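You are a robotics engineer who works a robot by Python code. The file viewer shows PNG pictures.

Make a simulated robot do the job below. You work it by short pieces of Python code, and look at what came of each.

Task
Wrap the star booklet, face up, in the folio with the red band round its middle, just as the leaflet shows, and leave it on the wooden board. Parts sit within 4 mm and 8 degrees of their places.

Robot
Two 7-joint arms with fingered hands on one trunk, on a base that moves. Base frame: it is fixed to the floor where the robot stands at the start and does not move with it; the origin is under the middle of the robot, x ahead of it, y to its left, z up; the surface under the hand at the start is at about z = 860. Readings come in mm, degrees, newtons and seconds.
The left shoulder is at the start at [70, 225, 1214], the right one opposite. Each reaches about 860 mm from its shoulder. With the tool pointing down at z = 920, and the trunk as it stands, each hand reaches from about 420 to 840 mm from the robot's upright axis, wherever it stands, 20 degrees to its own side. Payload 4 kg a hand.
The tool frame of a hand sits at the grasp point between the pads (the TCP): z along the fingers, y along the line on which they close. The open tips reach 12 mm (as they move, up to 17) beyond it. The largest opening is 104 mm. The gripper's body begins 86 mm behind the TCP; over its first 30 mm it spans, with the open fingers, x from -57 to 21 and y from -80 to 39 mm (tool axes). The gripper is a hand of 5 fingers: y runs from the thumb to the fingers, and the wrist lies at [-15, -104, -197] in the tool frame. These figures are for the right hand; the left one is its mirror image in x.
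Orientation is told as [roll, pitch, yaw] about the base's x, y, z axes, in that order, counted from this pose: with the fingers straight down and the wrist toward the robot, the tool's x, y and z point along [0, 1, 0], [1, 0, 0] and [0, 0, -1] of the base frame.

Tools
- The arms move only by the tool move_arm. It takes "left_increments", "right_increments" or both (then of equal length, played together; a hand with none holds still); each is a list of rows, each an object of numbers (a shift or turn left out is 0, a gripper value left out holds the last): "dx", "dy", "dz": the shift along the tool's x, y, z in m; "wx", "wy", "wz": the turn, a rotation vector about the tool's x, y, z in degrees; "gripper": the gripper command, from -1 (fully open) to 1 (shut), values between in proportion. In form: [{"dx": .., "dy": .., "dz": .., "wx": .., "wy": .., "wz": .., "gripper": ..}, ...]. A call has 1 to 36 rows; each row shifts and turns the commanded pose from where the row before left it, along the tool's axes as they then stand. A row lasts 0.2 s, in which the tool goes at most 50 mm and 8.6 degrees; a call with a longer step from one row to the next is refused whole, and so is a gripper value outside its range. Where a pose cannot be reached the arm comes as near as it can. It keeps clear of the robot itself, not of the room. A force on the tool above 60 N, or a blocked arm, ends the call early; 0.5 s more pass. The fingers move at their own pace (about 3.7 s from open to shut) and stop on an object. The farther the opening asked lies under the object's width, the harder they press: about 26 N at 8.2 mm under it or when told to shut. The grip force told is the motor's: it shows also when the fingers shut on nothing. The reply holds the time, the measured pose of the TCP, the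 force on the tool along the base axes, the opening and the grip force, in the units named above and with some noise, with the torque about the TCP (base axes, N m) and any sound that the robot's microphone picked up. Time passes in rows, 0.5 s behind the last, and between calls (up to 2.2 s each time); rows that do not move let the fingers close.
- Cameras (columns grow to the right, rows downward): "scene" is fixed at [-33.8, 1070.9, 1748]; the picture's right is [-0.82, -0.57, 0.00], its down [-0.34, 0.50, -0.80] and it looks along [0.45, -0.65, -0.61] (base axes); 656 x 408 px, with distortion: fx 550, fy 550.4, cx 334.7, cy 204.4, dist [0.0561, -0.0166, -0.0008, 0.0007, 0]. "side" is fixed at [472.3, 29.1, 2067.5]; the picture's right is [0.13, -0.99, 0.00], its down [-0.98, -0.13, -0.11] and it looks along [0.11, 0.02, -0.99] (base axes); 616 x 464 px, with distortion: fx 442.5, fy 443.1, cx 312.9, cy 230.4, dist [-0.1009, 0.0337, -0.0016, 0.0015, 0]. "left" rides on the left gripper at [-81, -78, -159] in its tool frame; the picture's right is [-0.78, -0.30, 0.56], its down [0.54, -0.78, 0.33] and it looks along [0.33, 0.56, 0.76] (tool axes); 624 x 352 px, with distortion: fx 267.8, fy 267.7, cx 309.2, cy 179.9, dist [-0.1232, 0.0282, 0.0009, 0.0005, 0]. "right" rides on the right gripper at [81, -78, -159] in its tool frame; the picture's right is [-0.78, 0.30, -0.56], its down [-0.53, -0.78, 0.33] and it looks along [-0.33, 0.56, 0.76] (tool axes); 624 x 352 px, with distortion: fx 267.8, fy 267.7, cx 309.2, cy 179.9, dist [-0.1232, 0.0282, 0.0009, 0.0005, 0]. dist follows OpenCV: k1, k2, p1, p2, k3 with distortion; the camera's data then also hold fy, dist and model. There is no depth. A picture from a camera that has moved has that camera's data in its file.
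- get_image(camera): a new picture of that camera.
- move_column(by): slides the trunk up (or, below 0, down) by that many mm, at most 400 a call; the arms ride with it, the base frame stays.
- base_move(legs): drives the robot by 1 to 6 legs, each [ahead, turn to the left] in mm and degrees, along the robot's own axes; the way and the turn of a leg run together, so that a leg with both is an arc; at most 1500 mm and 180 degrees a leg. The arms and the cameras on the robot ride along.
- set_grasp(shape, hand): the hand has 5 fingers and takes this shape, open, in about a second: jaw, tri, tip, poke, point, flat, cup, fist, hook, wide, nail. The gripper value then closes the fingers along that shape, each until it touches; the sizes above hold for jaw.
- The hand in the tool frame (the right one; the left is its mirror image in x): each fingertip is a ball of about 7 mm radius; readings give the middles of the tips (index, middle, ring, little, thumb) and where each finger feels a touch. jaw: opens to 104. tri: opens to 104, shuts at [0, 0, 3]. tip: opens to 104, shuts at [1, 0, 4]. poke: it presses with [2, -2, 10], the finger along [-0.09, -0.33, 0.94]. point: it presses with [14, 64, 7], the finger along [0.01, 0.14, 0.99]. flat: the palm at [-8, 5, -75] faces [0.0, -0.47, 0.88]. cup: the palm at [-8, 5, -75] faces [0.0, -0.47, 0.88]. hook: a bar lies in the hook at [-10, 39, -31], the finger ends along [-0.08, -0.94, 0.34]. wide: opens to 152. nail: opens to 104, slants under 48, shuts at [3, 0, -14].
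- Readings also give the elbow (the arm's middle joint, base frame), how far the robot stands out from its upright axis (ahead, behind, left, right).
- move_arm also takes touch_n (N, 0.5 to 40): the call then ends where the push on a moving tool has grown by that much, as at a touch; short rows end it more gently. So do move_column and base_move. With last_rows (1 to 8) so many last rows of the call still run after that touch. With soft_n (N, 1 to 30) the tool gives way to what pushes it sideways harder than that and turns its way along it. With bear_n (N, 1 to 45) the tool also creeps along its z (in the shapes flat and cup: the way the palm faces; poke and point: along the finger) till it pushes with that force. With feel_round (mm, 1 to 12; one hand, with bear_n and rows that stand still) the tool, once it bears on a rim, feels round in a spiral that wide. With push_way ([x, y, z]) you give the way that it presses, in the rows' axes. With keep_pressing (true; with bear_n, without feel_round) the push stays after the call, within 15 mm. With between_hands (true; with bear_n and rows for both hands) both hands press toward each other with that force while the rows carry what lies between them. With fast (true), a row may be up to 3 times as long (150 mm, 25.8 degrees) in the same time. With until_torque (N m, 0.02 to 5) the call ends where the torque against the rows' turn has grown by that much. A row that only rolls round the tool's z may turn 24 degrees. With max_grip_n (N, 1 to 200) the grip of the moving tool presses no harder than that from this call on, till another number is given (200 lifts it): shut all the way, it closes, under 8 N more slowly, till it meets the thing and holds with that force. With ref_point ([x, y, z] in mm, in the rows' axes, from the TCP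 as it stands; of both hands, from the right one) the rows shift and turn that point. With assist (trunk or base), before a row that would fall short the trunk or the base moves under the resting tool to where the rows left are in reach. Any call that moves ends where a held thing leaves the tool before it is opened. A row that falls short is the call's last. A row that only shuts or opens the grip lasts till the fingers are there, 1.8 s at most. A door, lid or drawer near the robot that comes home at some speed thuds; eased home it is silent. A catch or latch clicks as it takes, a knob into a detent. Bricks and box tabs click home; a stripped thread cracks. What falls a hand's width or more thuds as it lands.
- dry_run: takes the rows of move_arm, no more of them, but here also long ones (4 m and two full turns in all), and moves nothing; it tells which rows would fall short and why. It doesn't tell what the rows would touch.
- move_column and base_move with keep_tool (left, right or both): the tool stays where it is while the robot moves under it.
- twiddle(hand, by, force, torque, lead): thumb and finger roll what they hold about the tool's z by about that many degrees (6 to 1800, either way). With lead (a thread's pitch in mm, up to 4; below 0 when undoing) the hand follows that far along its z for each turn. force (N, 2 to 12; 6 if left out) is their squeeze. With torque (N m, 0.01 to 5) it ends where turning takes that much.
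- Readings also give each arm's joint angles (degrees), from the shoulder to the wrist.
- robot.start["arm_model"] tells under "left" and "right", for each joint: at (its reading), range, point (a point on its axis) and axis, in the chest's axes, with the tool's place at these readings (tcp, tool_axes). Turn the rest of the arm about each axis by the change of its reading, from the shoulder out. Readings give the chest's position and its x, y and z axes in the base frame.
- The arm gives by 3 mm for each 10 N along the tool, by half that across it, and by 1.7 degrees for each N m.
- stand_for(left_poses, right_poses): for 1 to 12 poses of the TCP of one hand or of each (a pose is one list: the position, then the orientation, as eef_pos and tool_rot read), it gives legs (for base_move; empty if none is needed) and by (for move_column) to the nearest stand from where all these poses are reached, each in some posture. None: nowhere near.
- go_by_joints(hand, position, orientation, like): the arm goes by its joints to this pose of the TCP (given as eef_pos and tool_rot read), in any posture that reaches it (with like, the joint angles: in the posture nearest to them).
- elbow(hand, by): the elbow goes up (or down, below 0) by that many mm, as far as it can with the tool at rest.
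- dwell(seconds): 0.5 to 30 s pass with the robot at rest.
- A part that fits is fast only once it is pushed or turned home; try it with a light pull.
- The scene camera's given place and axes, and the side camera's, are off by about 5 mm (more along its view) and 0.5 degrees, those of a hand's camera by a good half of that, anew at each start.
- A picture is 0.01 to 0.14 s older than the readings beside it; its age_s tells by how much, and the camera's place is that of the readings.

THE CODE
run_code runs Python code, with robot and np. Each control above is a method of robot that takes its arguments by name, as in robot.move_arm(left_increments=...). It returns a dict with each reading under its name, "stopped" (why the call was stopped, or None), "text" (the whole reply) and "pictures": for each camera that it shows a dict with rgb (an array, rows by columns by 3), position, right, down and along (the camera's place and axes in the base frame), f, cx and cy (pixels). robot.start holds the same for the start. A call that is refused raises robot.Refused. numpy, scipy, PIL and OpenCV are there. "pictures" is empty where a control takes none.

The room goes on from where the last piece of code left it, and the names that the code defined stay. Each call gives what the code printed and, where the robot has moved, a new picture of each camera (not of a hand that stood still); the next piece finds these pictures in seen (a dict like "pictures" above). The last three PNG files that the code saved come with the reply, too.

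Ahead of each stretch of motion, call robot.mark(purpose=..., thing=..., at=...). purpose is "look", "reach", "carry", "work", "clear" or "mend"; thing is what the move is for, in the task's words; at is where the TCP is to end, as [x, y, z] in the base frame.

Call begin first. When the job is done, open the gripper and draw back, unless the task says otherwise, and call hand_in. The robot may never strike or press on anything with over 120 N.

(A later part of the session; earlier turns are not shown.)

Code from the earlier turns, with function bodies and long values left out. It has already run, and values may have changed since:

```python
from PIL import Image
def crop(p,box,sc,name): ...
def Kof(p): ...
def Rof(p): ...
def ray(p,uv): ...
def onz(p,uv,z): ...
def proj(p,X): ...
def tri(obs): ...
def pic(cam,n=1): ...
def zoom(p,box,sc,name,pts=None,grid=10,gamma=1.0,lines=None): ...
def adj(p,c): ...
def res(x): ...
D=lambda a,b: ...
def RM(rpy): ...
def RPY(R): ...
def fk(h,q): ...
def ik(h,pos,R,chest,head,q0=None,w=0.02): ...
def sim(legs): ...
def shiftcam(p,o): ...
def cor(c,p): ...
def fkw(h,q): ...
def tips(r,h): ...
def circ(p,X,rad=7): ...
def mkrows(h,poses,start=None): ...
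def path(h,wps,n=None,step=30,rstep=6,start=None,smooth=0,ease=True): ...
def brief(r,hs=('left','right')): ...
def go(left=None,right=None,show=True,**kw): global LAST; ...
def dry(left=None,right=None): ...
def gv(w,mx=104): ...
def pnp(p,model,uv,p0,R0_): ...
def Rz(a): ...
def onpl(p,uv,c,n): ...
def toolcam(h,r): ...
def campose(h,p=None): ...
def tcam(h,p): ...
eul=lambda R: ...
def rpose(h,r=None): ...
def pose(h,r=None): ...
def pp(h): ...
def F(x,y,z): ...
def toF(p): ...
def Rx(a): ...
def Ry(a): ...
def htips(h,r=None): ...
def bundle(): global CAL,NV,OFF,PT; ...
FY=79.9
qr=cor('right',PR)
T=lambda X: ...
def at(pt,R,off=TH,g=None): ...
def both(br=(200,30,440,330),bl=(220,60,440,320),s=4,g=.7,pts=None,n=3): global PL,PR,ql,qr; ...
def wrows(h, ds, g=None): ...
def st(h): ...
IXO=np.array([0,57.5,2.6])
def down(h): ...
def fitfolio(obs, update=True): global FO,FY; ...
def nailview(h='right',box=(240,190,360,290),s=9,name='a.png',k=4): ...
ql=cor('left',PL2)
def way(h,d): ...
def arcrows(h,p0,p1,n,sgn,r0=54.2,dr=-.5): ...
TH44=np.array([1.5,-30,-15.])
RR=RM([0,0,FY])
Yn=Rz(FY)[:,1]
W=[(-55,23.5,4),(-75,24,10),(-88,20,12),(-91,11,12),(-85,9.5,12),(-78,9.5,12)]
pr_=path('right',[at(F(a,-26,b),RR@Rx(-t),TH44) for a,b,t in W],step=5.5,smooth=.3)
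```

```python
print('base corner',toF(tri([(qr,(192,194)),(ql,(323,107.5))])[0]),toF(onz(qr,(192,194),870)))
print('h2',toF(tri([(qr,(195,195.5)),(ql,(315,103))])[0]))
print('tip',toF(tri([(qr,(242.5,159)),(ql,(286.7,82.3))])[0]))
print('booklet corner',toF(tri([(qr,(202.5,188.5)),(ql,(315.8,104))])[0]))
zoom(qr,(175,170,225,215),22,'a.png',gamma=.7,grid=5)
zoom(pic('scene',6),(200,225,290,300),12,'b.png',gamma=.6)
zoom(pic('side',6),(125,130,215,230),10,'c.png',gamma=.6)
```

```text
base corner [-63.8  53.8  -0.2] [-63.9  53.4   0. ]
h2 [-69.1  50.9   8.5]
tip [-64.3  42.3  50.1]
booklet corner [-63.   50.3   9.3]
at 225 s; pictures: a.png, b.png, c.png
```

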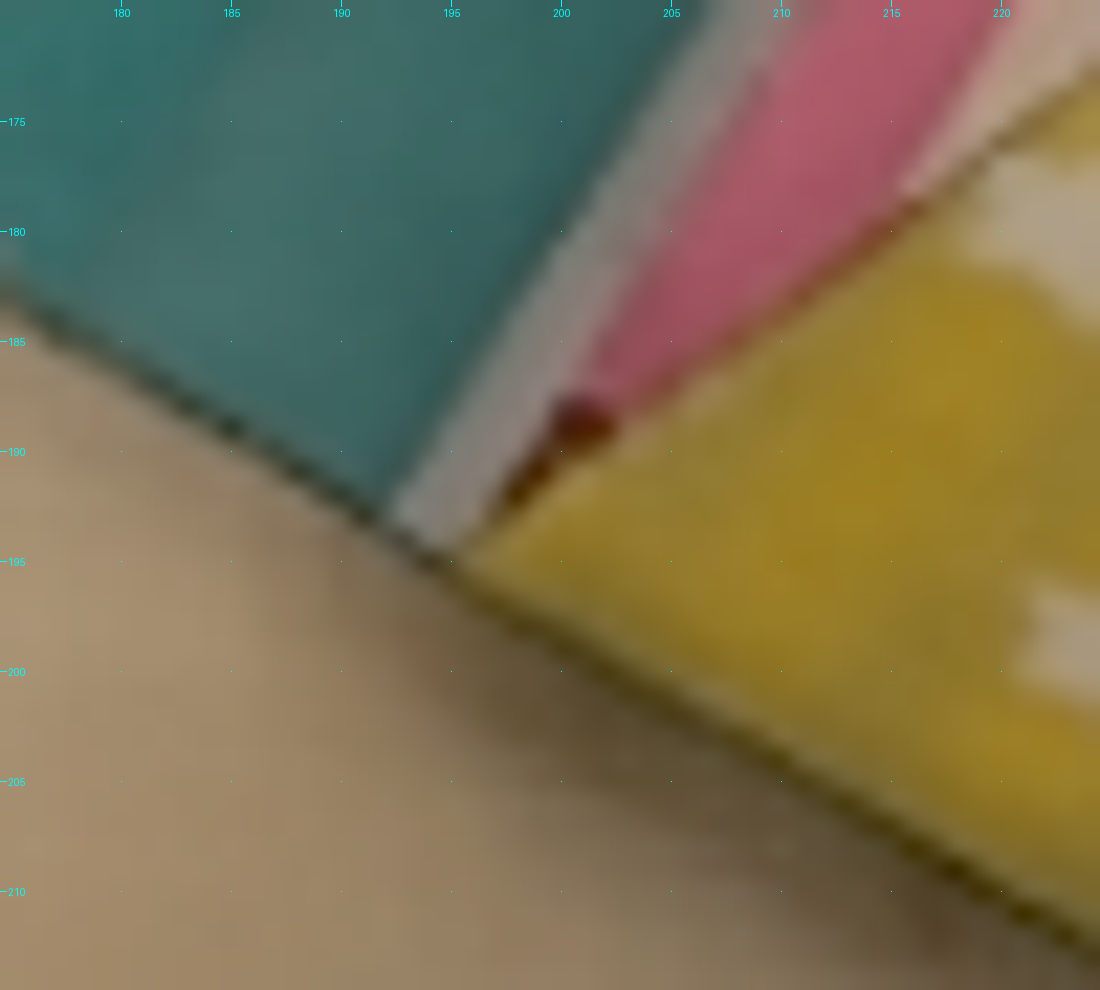

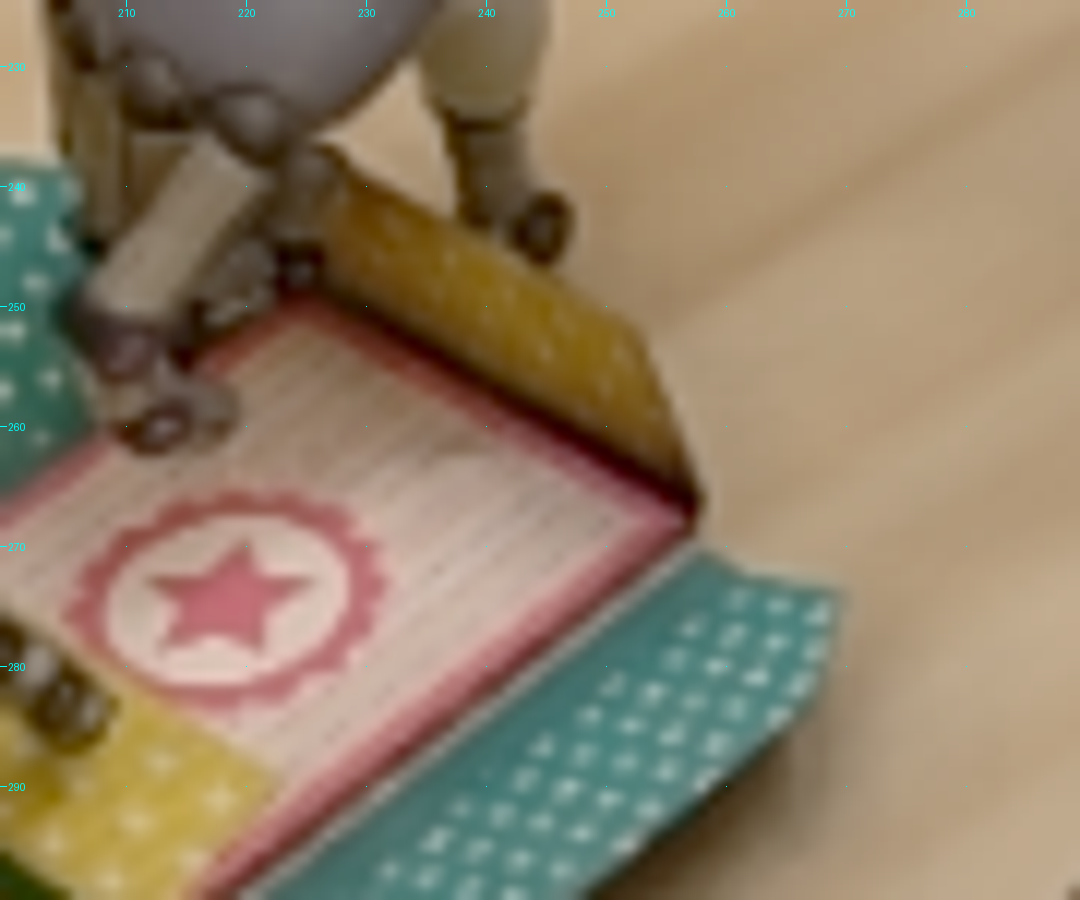

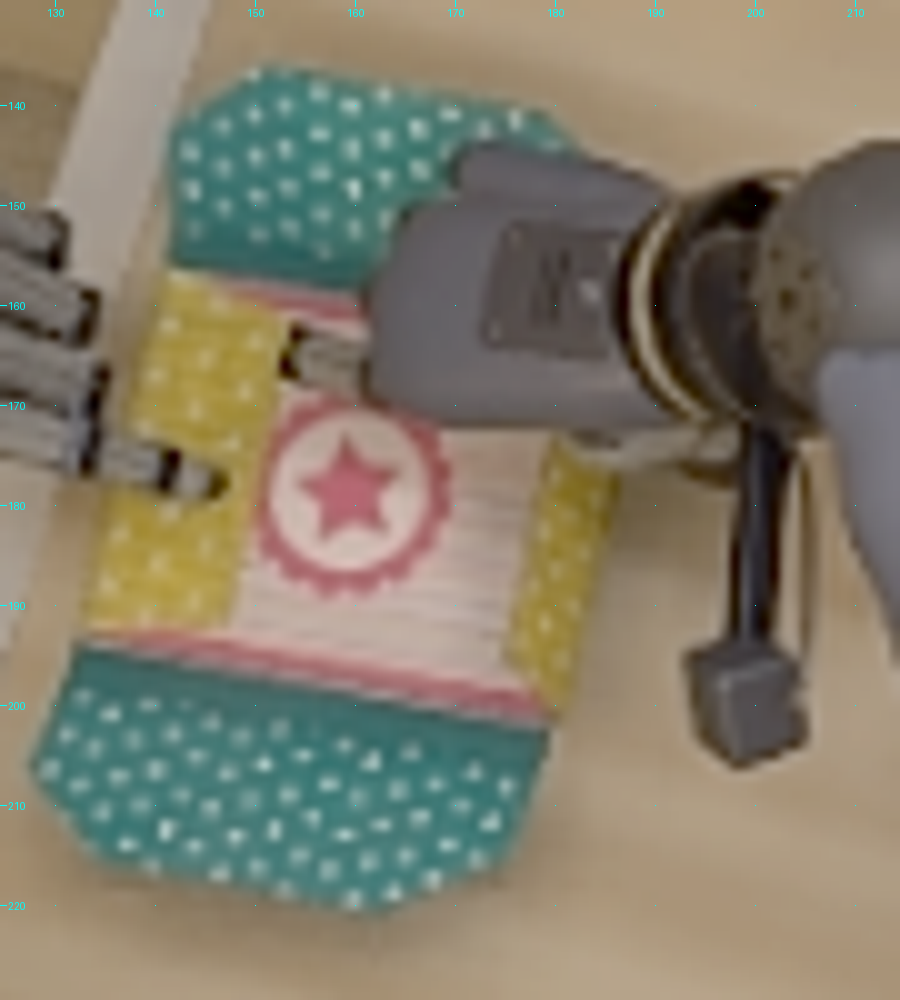

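```python
FO=F(5.3,0,0)
W=[(-82,18,12),(-82,37,12),(-67,39,12),(-61,31,11),(-56,24,9),(-46,20.5,5),(-35,19.5,0)]
robot.mark(purpose='work',thing='right short flap of the folio',at=at(F(-34,-27,16),RR,TH44)[0].tolist())
pr_=path('right',[at(F(a,-25,b),RR@Rx(-t),TH44) for a,b,t in W],step=5.5,smooth=.3)
t=robot.dry_run(right_increments=mkrows('right',pr_))['text'];print(len(pr_),t)
if t.startswith('every'):
    r=go(right=pr_,show=('left','right'));st('right');st('left')
    both(br=(120,60,440,350),bl=(200,50,420,230),s=4,g=.6,pts=[F(-70,54.3,0),F(-70,53,8.5),F(70,54.3,0),F(0,0,7),F(-28,44.2,8.5),F(28,44.2,8.5)])
```

```text
16 every row is in reach
right fingertips at the last pose, as now bent (base frame): [[717.0, 513.0, 892.0], [725.0, 479.0, 925.0], [741.0, 475.0, 934.0], [751.0, 473.0, 940.0], [713.0, 454.0, 893.0]]
t 229.4 stopped None
   left_eef_pos: [696.6, 579.5, 870.1]
   left_tool_rot: [-0.1, -19.8, -99.3]
   left_ft_force: [-0.6, 1.3, 4.6]
   left_still pressing with: 5
   left_grip_width: 92.3
   left_grip_force: 0.0
   left_fingertips: [[-0.1, 49.6, 4.6], [9.0, -3.7, -47.3], [24.9, -6.7, -54.6], [36.6, -7.6, -61.4], [-0.6, -59.1, 2.0]]
   left_touch: [[-0.7, 48.0, 8.7], -, -, -, -]
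   left_joint angles: [35.1, 32.2, -22.3, 72.6, 94.8, -87.6, -78.4]
   right_eef_pos: [718.1, 482.7, 878.1]
   right_tool_rot: [-0.6, -0.3, 86.4]
   right_ft_force: [0.1, -0.3, 0.9]
   right_grip_width: 44.2
   right_grip_force: 0.1
   right_fingertips: [[1.4, 29.7, -13.8], [-8.9, -4.1, -46.3], [-25.2, -6.4, -56.5], [-36.0, -8.2, -62.3], [1.1, -30.4, -15.7]]
   right_touch: [-, -, -, -, [-2.0, -25.5, -7.5]]
   right_joint angles: [70.7, 2.9, -80.2, 52.9, 99.2, -60.7, -55.6]
   right joints allow a turn about the tool's z of: [150.0, -20.0]
right TCP [ -5.8 -26.5   7. ] index [ 23.9 -25.3  20.8] thumb [-36.3 -24.9  21.7]
  touch [None, None, None, None, array([-31.3, -27.9,  13.5])]
left TCP [89.8  0.4  0.2] index [42.   5.8 12.2] thumb [144.8  -4.2 -21.8]
  touch [array([42. ,  6.2,  8.1]), None, None, None, None]
at 231 s; pictures: scene, right, side, a.png, b.png
```

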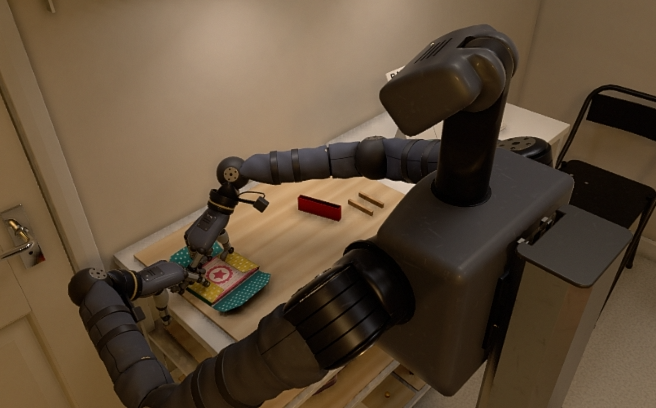

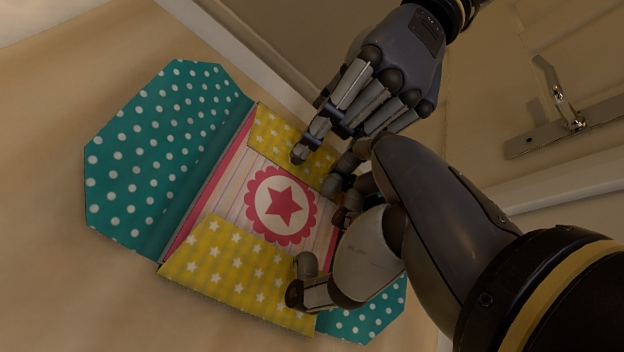

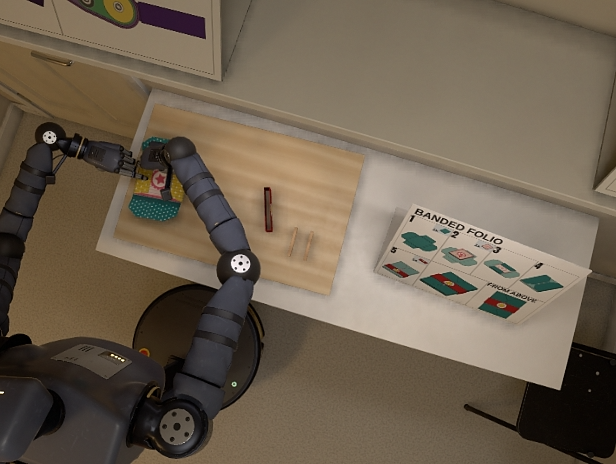

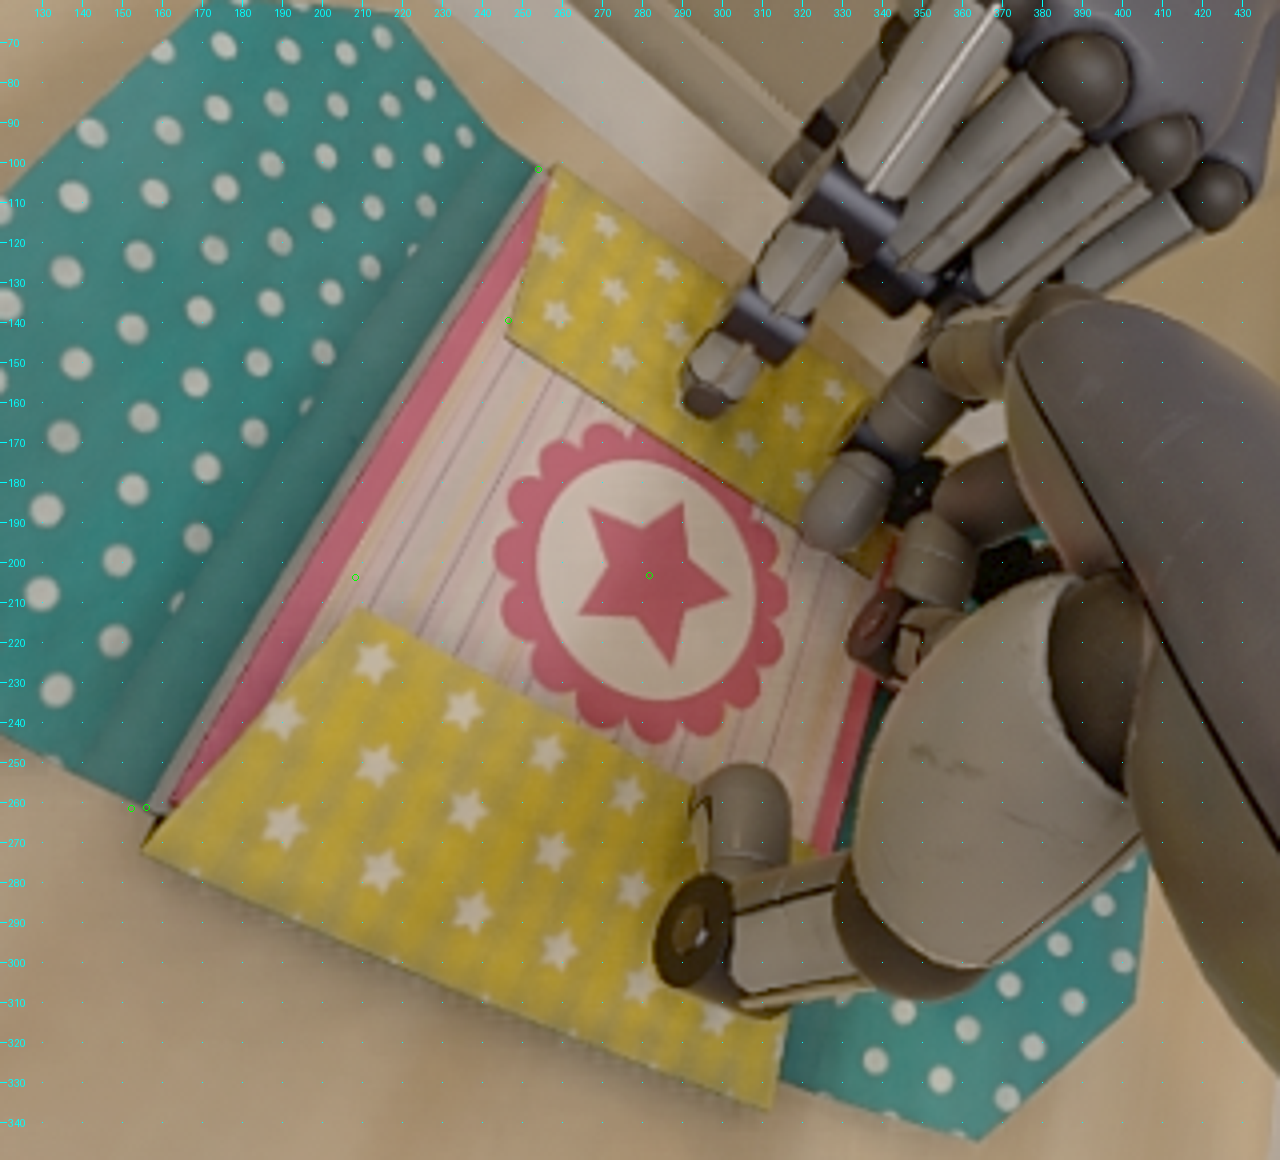

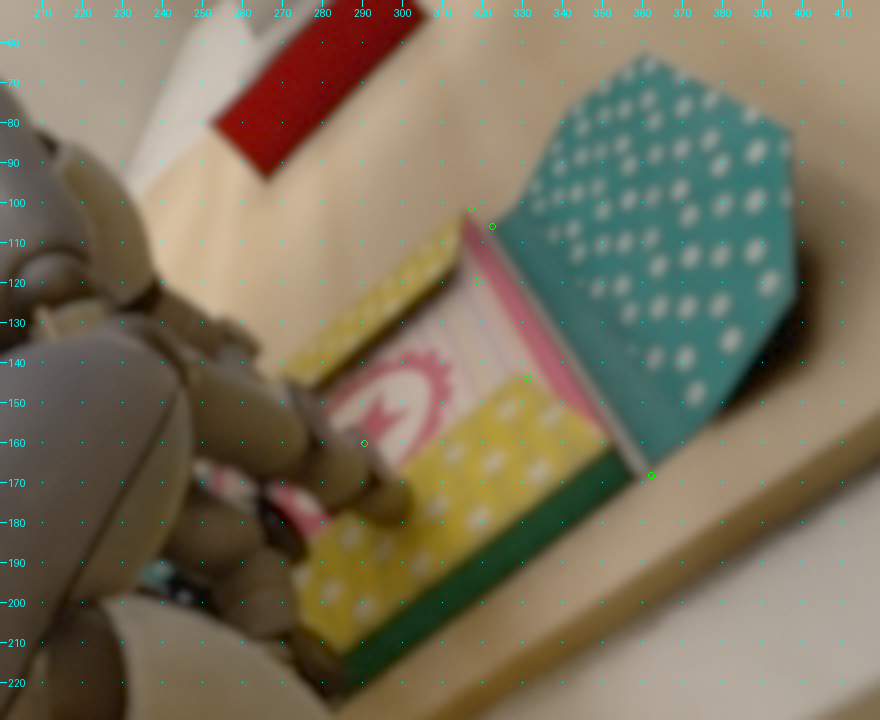

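```python
r=go(right=wrows('right',[[.3,0,-1.5],[.5,0,-1],[.6,0,-.5],[.6,0,0],[.5,0,0],[0,0,0],[0,0,0]]),bear_n=7,keep_pressing=True,show=('left','right'));st('right');st('left')
both(br=(120,60,440,350),bl=(200,50,420,230),s=4,g=.6,pts=[F(-70,54.3,0),F(-70,53,8.5),F(70,54.3,0),F(0,0,7),F(-28,44.2,8.5),F(28,44.2,8.5)])
```

```text
t 235.0 stopped None
   left_eef_pos: [696.8, 577.5, 870.0]
   left_tool_rot: [0.0, -19.8, -99.3]
   left_ft_force: [0.7, -0.8, 5.4]
   left_mean force: [0.3, -0.53, 5.32]
   left_still pressing with: 5
   left_grip_width: 90.4
   left_grip_force: 0.1
   left_fingertips: [[-1.4, 49.7, 3.6], [9.0, -3.7, -47.3], [24.9, -6.7, -54.6], [36.6, -7.6, -61.4], [-0.6, -59.1, 2.0]]
   left_touch: [[-1.3, 48.2, 9.2], -, -, -, -]
   left_joint angles: [35.0, 32.0, -22.3, 72.5, 94.8, -87.5, -78.6]
   right_eef_pos: [717.9, 484.6, 871.6]
   right_tool_rot: [-0.4, 0.2, 86.3]
   right_ft_force: [0.8, -1.6, 6.5]
   right_mean force: [0.15, -0.62, 6.14]
   right_still pressing with: 7
   right_grip_width: 44.2
   right_grip_force: 0.1
   right_fingertips: [[1.4, 29.7, -13.8], [-8.9, -4.1, -46.3], [-25.2, -6.4, -56.5], [-36.0, -8.2, -62.3], [1.1, -30.4, -15.7]]
   right_touch: [-, -, -, -, [-3.4, -25.5, -7.0]]
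   right_joint angles: [70.4, 1.9, -80.3, 51.2, 98.9, -60.9, -56.2]
   right joints allow a turn about the tool's z of: [140.0, -20.0]
right TCP [ -4.9 -26.1   0.6] index [ 24.9 -24.9  14.3] thumb [-35.2 -24.7  16.4]
  touch [None, None, None, None, array([-30.4, -29.3,   7.7])]
left TCP [89.7  0.6  0.7] index [42.1  6.9 14.1] thumb [144.6  -4.5 -21.1]
  touch [array([41.7,  6.9,  8.3]), None, None, None, None]
at 237 s; pictures: scene, right, side, a.png, b.png
```

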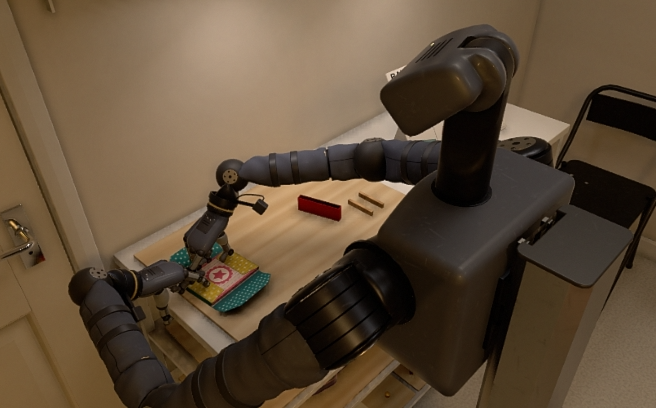

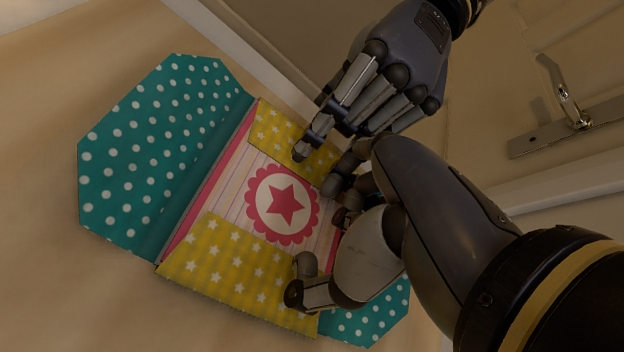

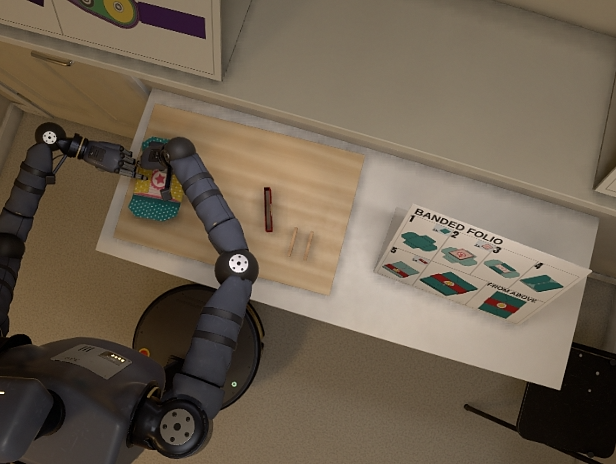

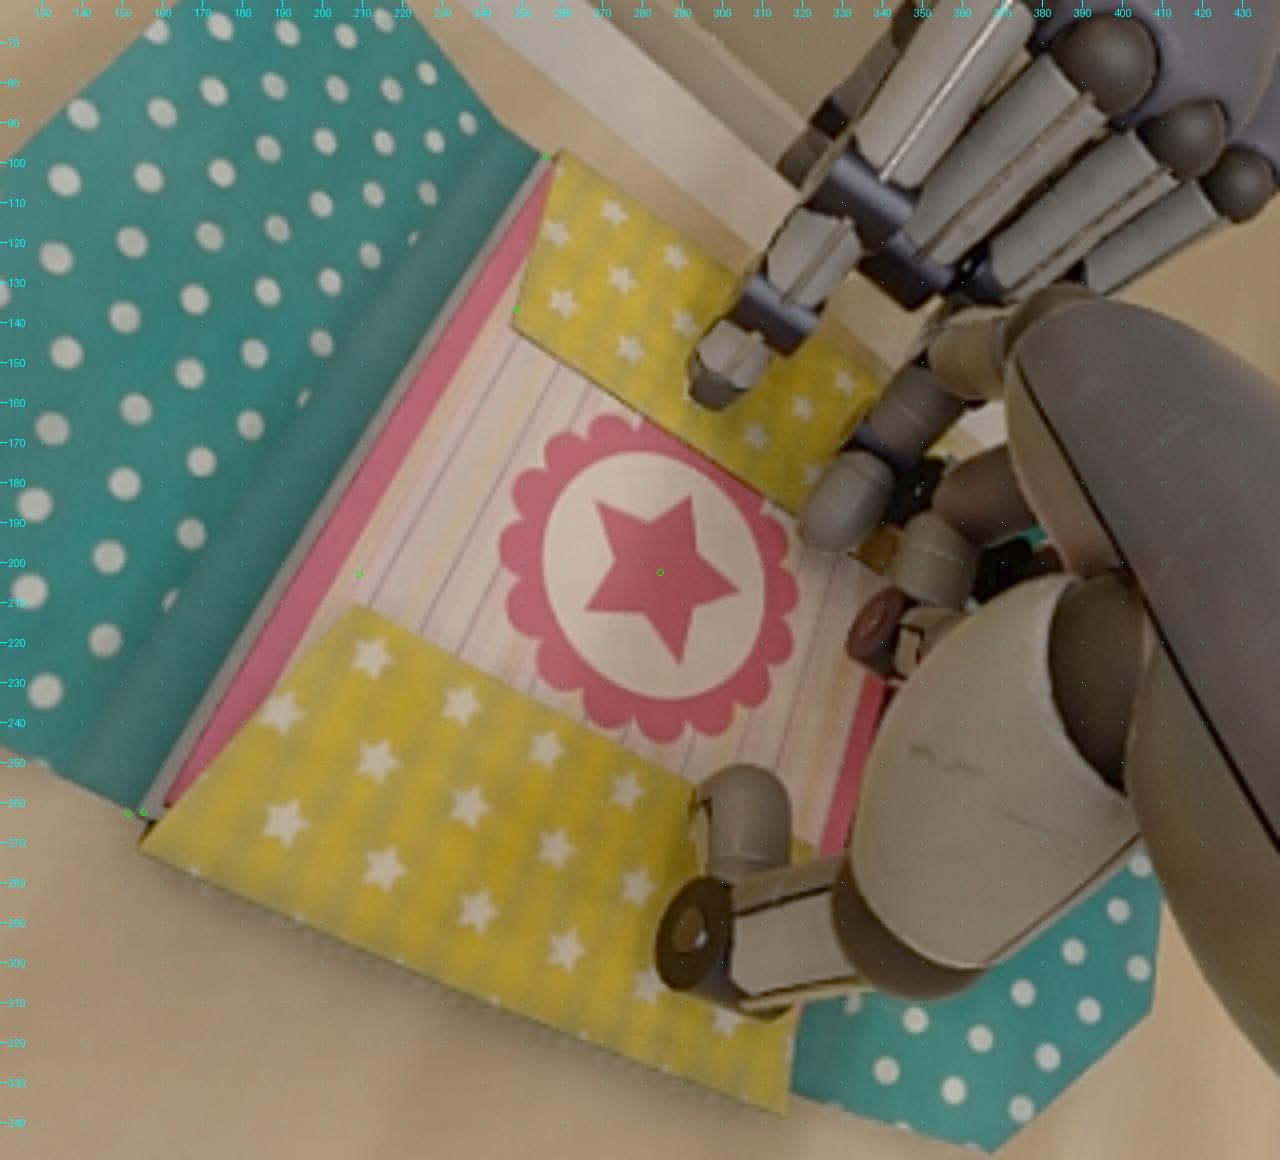

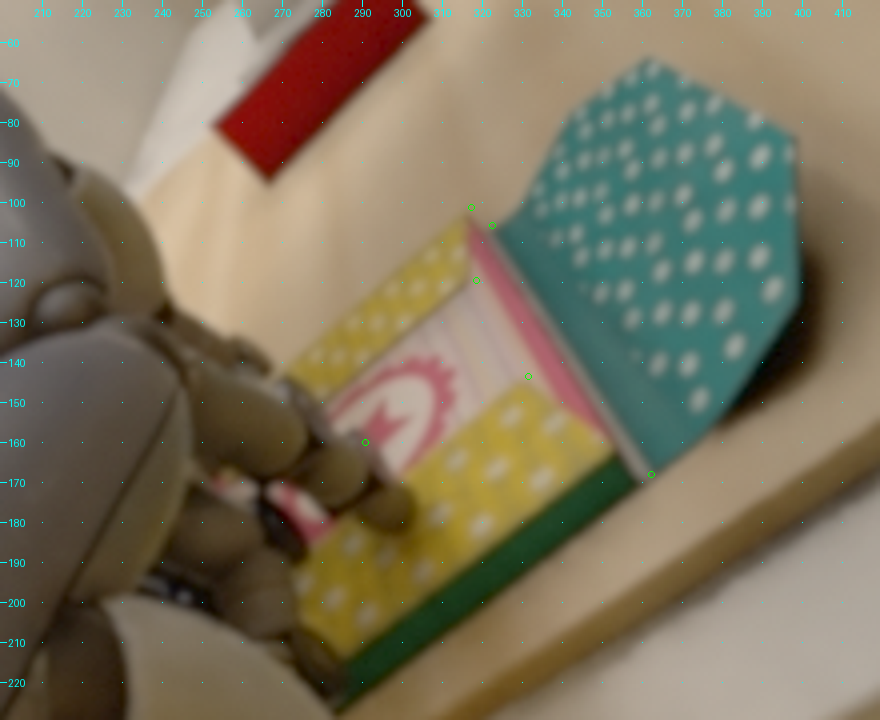

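```python
import inspect
both()
PS=pic('side',3);qs=cor('side',PS);PC=pic('scene',3);qc=cor('scene',PC)
a=Image.fromarray(PS['rgb']).resize((924,696));b=Image.fromarray(PC['rgb']).resize((984,612))
im=Image.new('RGB',(984,1308));im.paste(a,(0,0));im.paste(b,(0,696));im.save('c.png')
st('left');st('right')
```

```text
left TCP [89.2  0.8  0.9] index [41.6  7.  14.5] thumb [143.9  -4.6 -20.7]
  touch [array([41.1,  7. ,  8.8]), None, None, None, None]
right TCP [ -4.2 -27.8   0.4] index [ 25.5 -26.6  14.1] thumb [-34.5 -26.3  16. ]
  touch [None, None, None, None, array([-29.6, -30.9,   7.3])]
at 242 s; pictures: a.png, b.png, c.png
```

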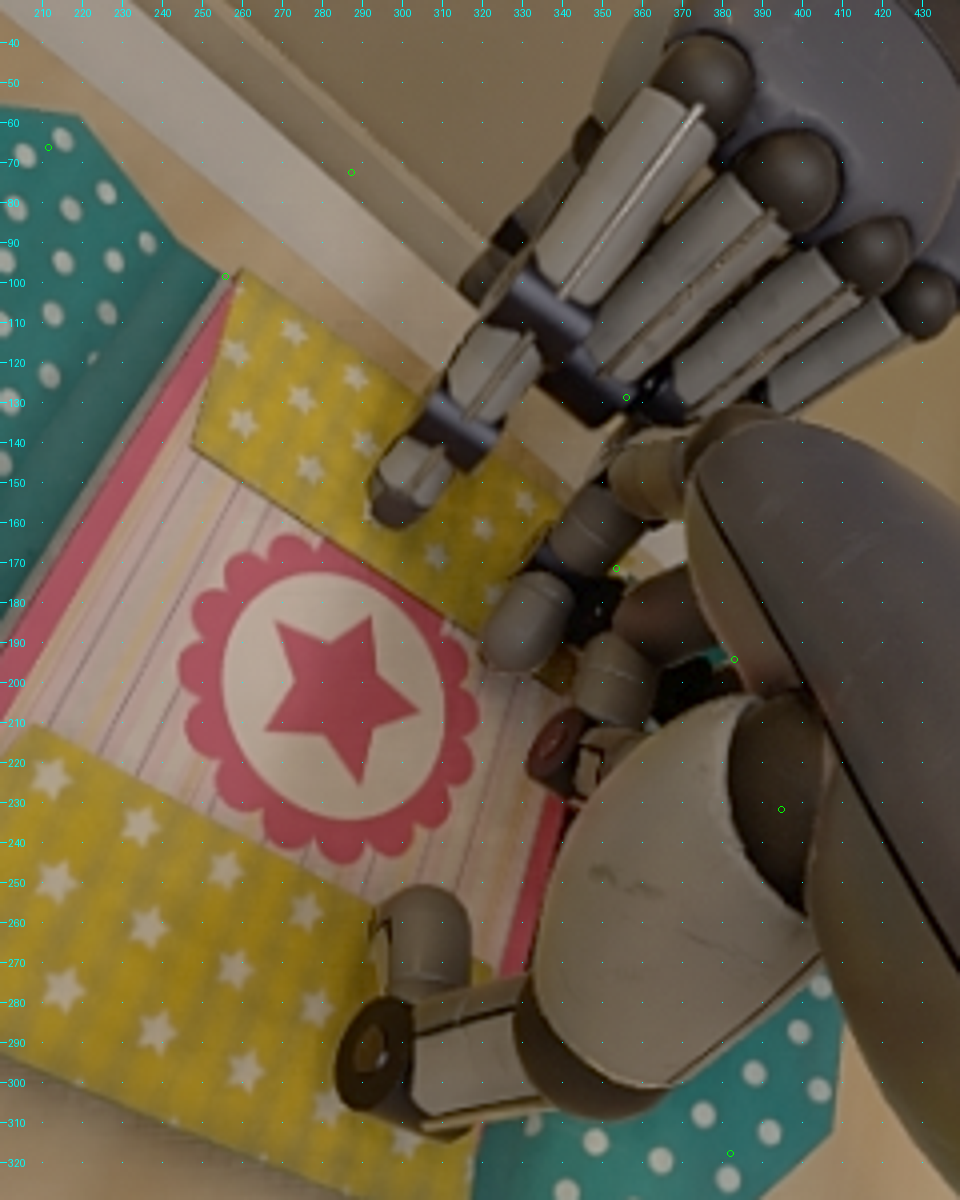

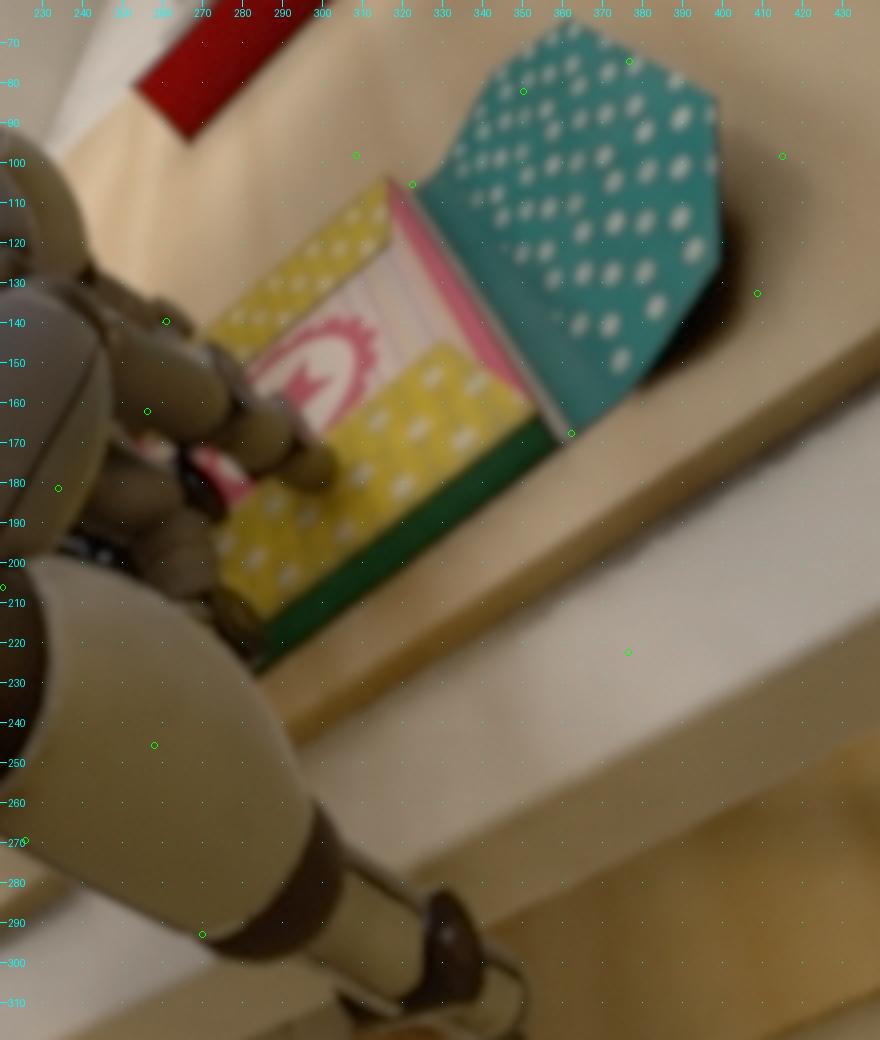

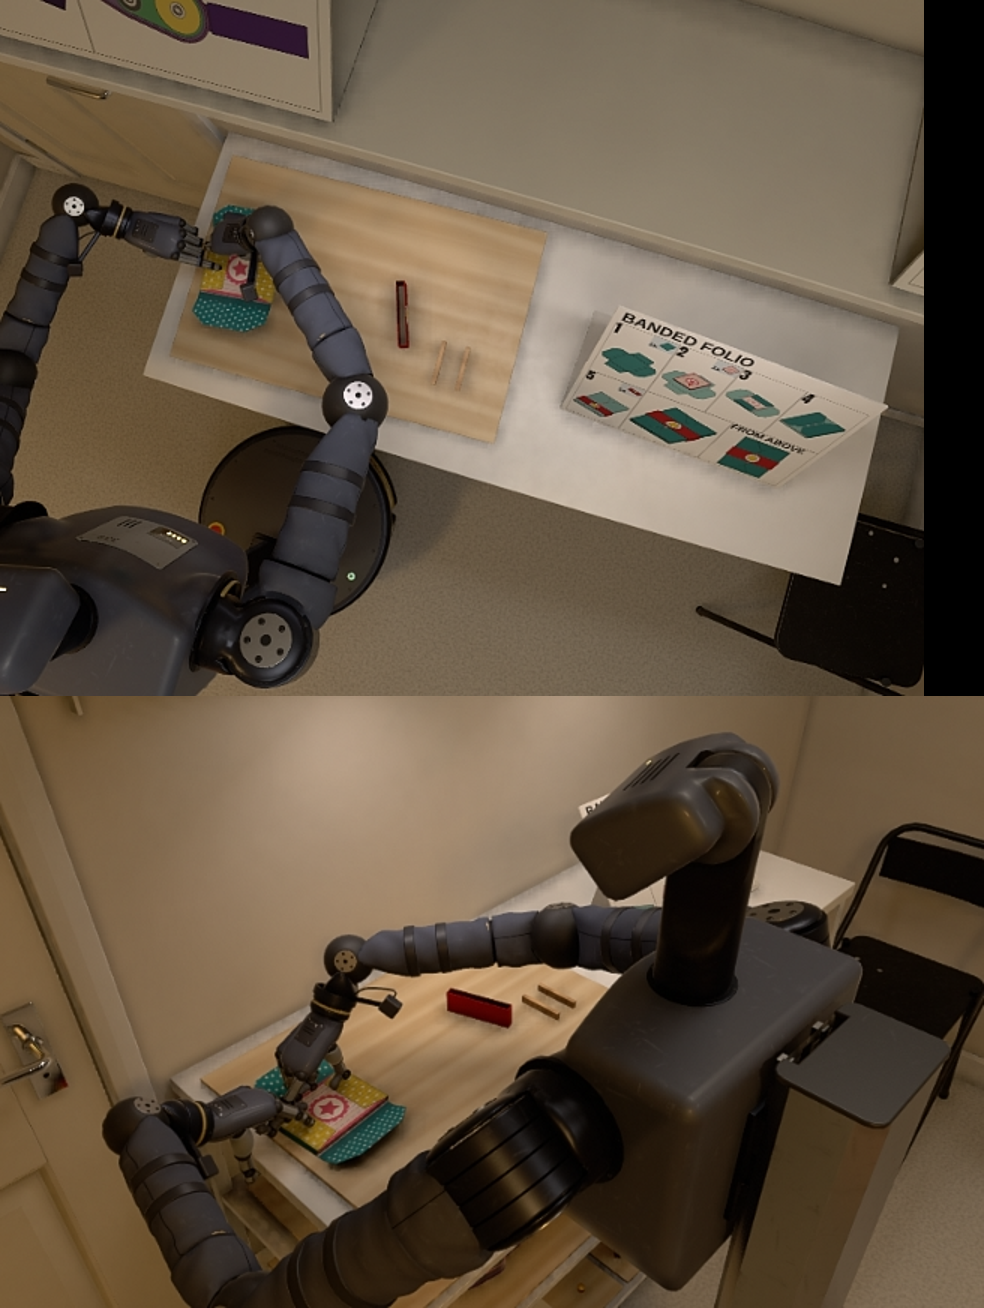

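```python
RLb=RM([0,0,-97]);RL20=RLb@Rx(-20);print(RPY(RL20),RPY(pose('left')[1]))
w1=at(F(47,14,36),pose('left')[1],IXO);w2=at(F(42,95,52),RLb@Rx(-10),IXO)
robot.mark(purpose='reach',thing='near long flap of the folio',at=at(F(33,143,9),RLb@Rx(-4),IXO)[0].tolist())
P=path('left',[w1,w2],step=16,smooth=0.8);print(len(P))
dry(left=P)
r=go(left=P)
LAST=robot.set_grasp(shape='tri',hand='left');print(LAST['text'])
st('left');st('right')
both(bl=(150,40,440,330))
```

```text
[  0. -20. -97.] [ -0.1 -20.  -99.2]
7
every row is in reach
left fingertips at the last pose, as now bent (base frame): [[598.0, 545.0, 915.0], [616.0, 605.0, 956.0], [632.0, 607.0, 964.0], [644.0, 607.0, 969.0], [613.0, 651.0, 899.0]]
t 247.8 stopped None
   left_eef_pos: [606.4, 595.0, 912.2]
   left_tool_rot: [0.2, -9.8, -97.4]
   left_ft_force: [0.2, 0.1, -0.1]
   left_grip_width: 95.0
   left_grip_force: 0.0
   left_fingertips: [[-0.6, 54.4, 3.8], [9.0, -3.7, -47.3], [24.9, -6.7, -54.6], [36.6, -7.6, -61.4], [-0.6, -59.1, 2.0]]
   left_joint angles: [23.6, 43.5, -19.4, 104.8, 91.0, -84.7, -57.3]
   left joints allow a turn about the tool's z of: [140.0, -120.0]
time_s: 248.8
left_eef_pos: [606.3, 595.0, 912.1]
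left_tool_rot: [0.2, -9.8, -97.4]
left_ft_force: [0.7, -0.1, 0.2]
left_ft_torque: [0.0, 0.04, 0.0]
left_grip_width: 95.9
left_grip_force: 0.1
left_shape: tri
left_fingertips: [[-7.4, 57.7, 2.4], [9.4, 52.4, 4.2], [24.9, -6.7, -54.6], [36.6, -7.6, -61.4], [-0.6, -59.1, 2.0]]
left_joint angles: [23.6, 43.5, -19.4, 104.8, 91.0, -84.7, -57.3]
left_elbow: [387.6, 886.2, 996.2]
right_eef_pos: [717.3, 485.6, 871.4]
right_tool_rot: [-0.4, 0.0, 86.4]
right_ft_force: [-1.3, -1.2, 6.4]
right_still pressing with: 7
right_ft_torque: [-0.11, 0.02, 0.01]
right_grip_width: 44.3
right_grip_force: 0.0
right_shape: nail
right_fingertips: [[0.9, 29.0, -13.9], [-8.9, -4.1, -46.3], [-25.2, -6.4, -56.5], [-36.0, -8.2, -62.3], [1.1, -30.4, -15.7]]
right_touch: [[3.9, 28.8, -6.9], -, -, -, [-1.7, -26.8, -6.9]]
right_joint angles: [70.2, 1.7, -80.1, 50.9, 99.0, -60.8, -56.5]
right_elbow: [473.6, 200.1, 1104.2]
trunk travel left (down, up): [-708.0, 232.0]
robot x, y, heading: [133.9, 472.5, -9.2]
stands out: [654.0, 270.0, 527.0, 308.0]
chest position: [132.6, 472.2, 1213.5]
chest axes: [[0.9872, -0.1594, 0.0008], [0.1594, 0.9872, 0.0001], [-0.0008, 0.0, 1.0]]
left TCP [98.8 92.  41.5] index [ 42.1 103.4  49. ] thumb [156.6  88.6  29.5]
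right TCP [ -1.9 -27.1   0.5] index [ 27.1 -26.4  14.3] thumb [-32.2 -25.7  16.1]
  touch [array([ 26.1, -24. ,   7.7]), None, None, None, array([-29.6, -29.2,   7.7])]
at 251 s; pictures: scene, left, side, a.png, b.png
```

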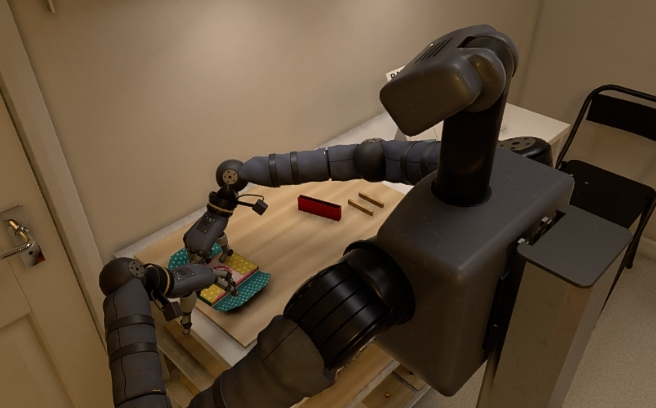

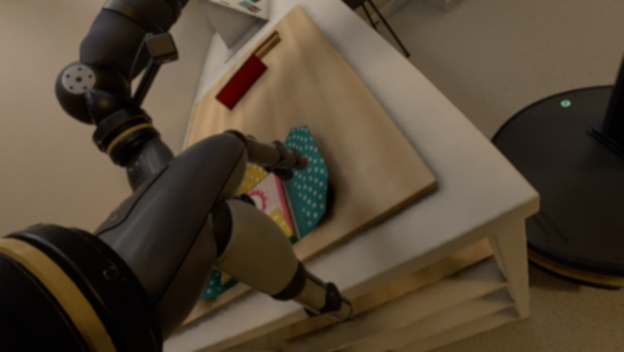

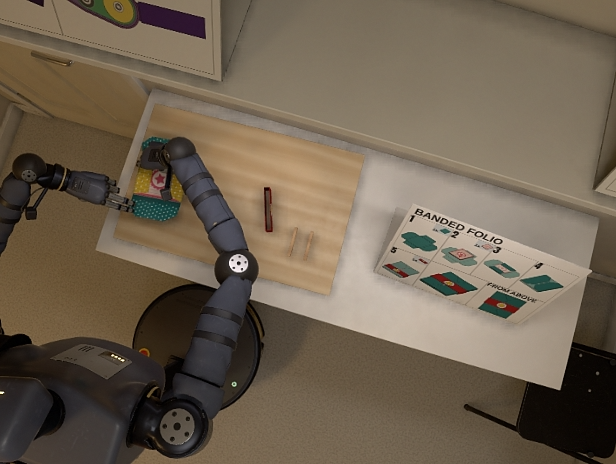

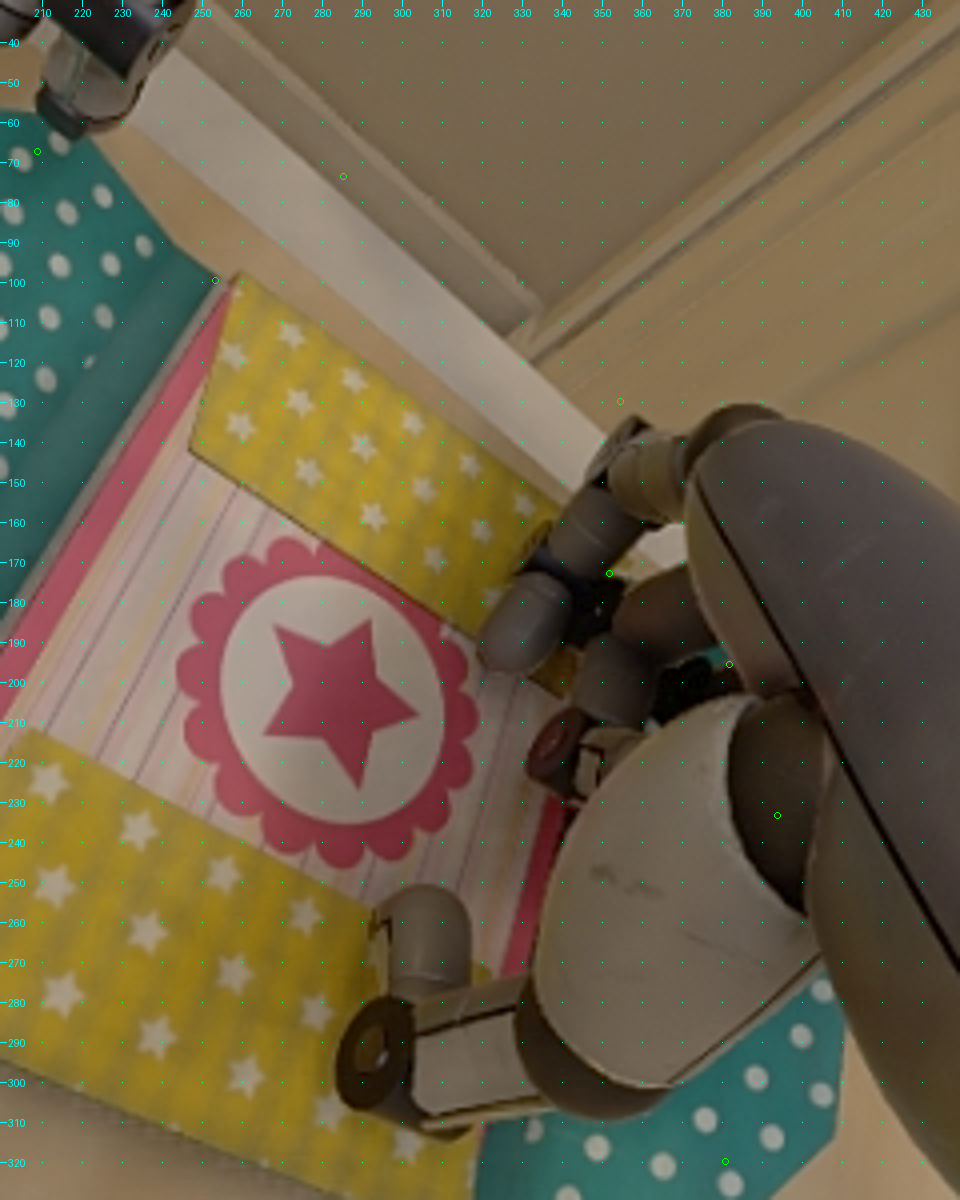

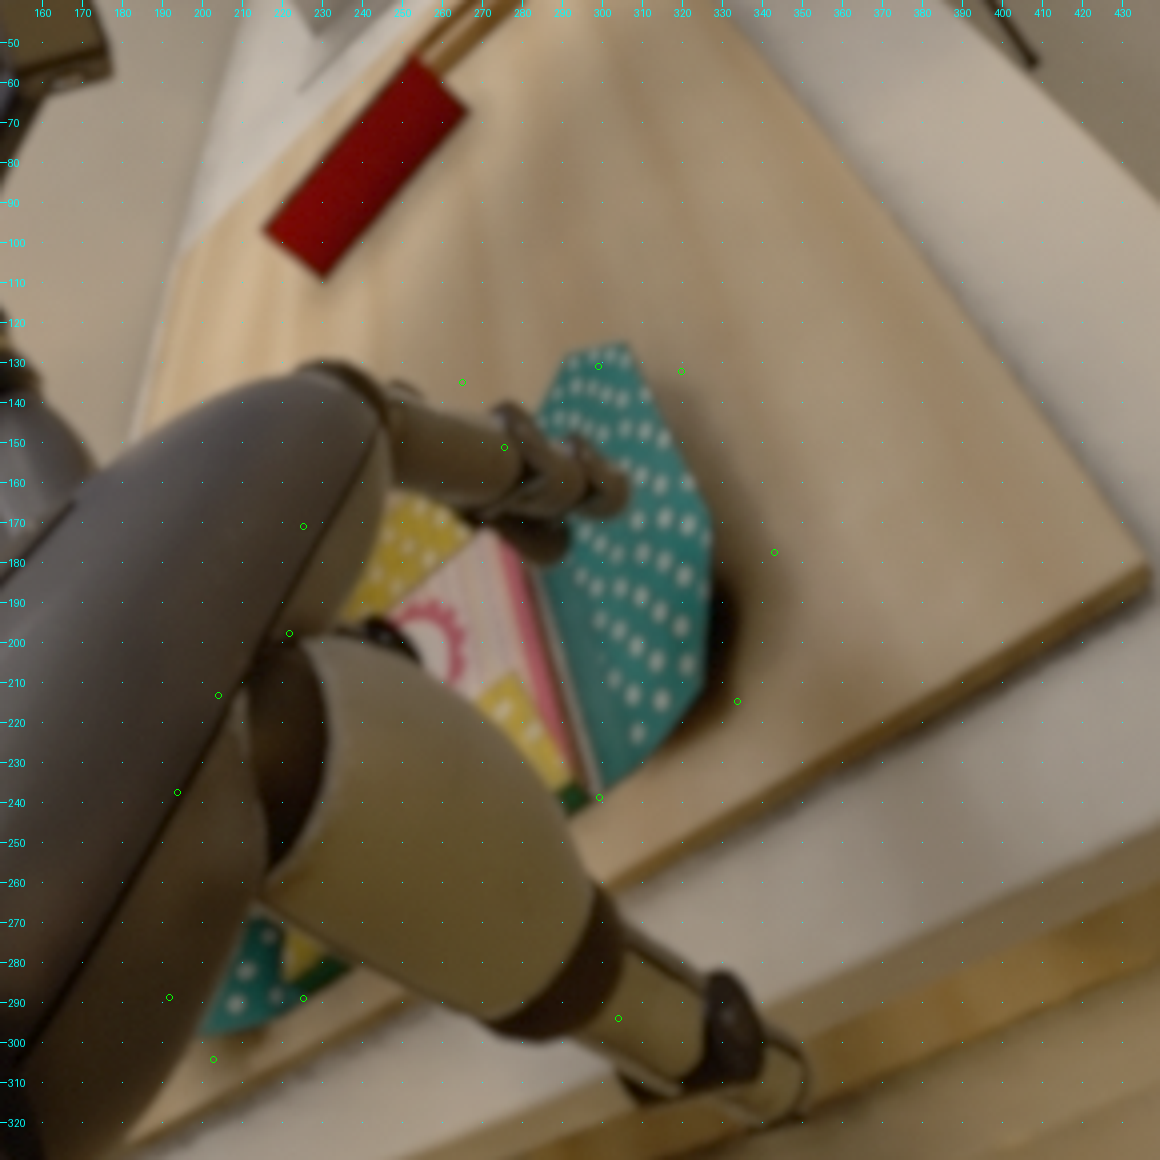

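```python
ex=Rz(FY)@[1,0,0];ey=Rz(FY)@[0,1,0]
for nm,uv,x in [('n2',(327.3,170),40),('n3',(306,125),-40),('n1',(324.5,212),70),('n4',(290.5,127),-70),('bNL',(299,240),70)]:
    print(nm,toF(onpl(ql,uv,F(x,0,0),ex)))
r=robot.get_image(camera='left');print(r.keys())
```

```text
n2 [ 40.  114.5  20.6]
n3 [-40.  113.9  20.1]
n1 [70.  92.9 11. ]
n4 [-70.   92.2  13.1]
bNL [70.  52.8 -1.2]
dict_keys(['stopped', 'text', 'taken', 'pictures'])
at 253 s; pictures: none, as the robot has not moved
```

```python
MD=np.array([10,58,4.])
R4=RLb@Rx(-4)
w=[at(F(35,127,42),RLb@Rx(-6),MD,-1),at(F(33,126,10.5),R4,MD,-1)]
P=path('left',w,step=13,smooth=1.0);print(len(P))
for p in P: print(toF(p[0]+p[1]@MD),toF(p[0]+p[1]@[0,-60,2]))
r=go(left=P)
print(toF(htips('left')))
both(br=(100,0,340,230),bl=(190,80,400,330))
```

```text
6
[39.3 94.4 46.4] [156.5  96.3  29.8]
[ 37.7 106.   44.8] [155.3 108.1  30.5]
[ 35.8 119.8  41.6] [153.7 122.1  30.1]
[ 34.4 126.2  31.7] [152.5 128.6  22.6]
[ 33.6 126.3  19.5] [151.7 128.7  12.1]
[ 33.  126.   10.5] [151.3 128.4   4.3]
t 256.5 stopped None
   left_eef_pos: [566.0, 589.0, 881.5]
   left_tool_rot: [0.1, -3.9, -97.1]
   left_ft_force: [-0.2, 0.8, -0.7]
   left_grip_width: 97.1
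   left_grip_force: 0.1
   left_fingertips: [[-10.0, 59.4, 2.7], [9.2, 59.7, 3.4], [24.9, -6.7, -54.6], [36.6, -7.6, -61.4], [-0.6, -59.1, 2.0]]
   left_joint angles: [17.8, 45.4, -22.3, 113.2, 83.5, -81.6, -52.1]
   left joints allow a turn about the tool's z of: [160.0, -140.0]
[[ 33.6 146.4  12.7]
 [ 32.  127.3  12. ]
 [101.  107.   65.4]
 [101.5  95.3  72.1]
 [151.  129.4   5.4]]
at 258 s; pictures: scene, left, side, a.png, b.png
```

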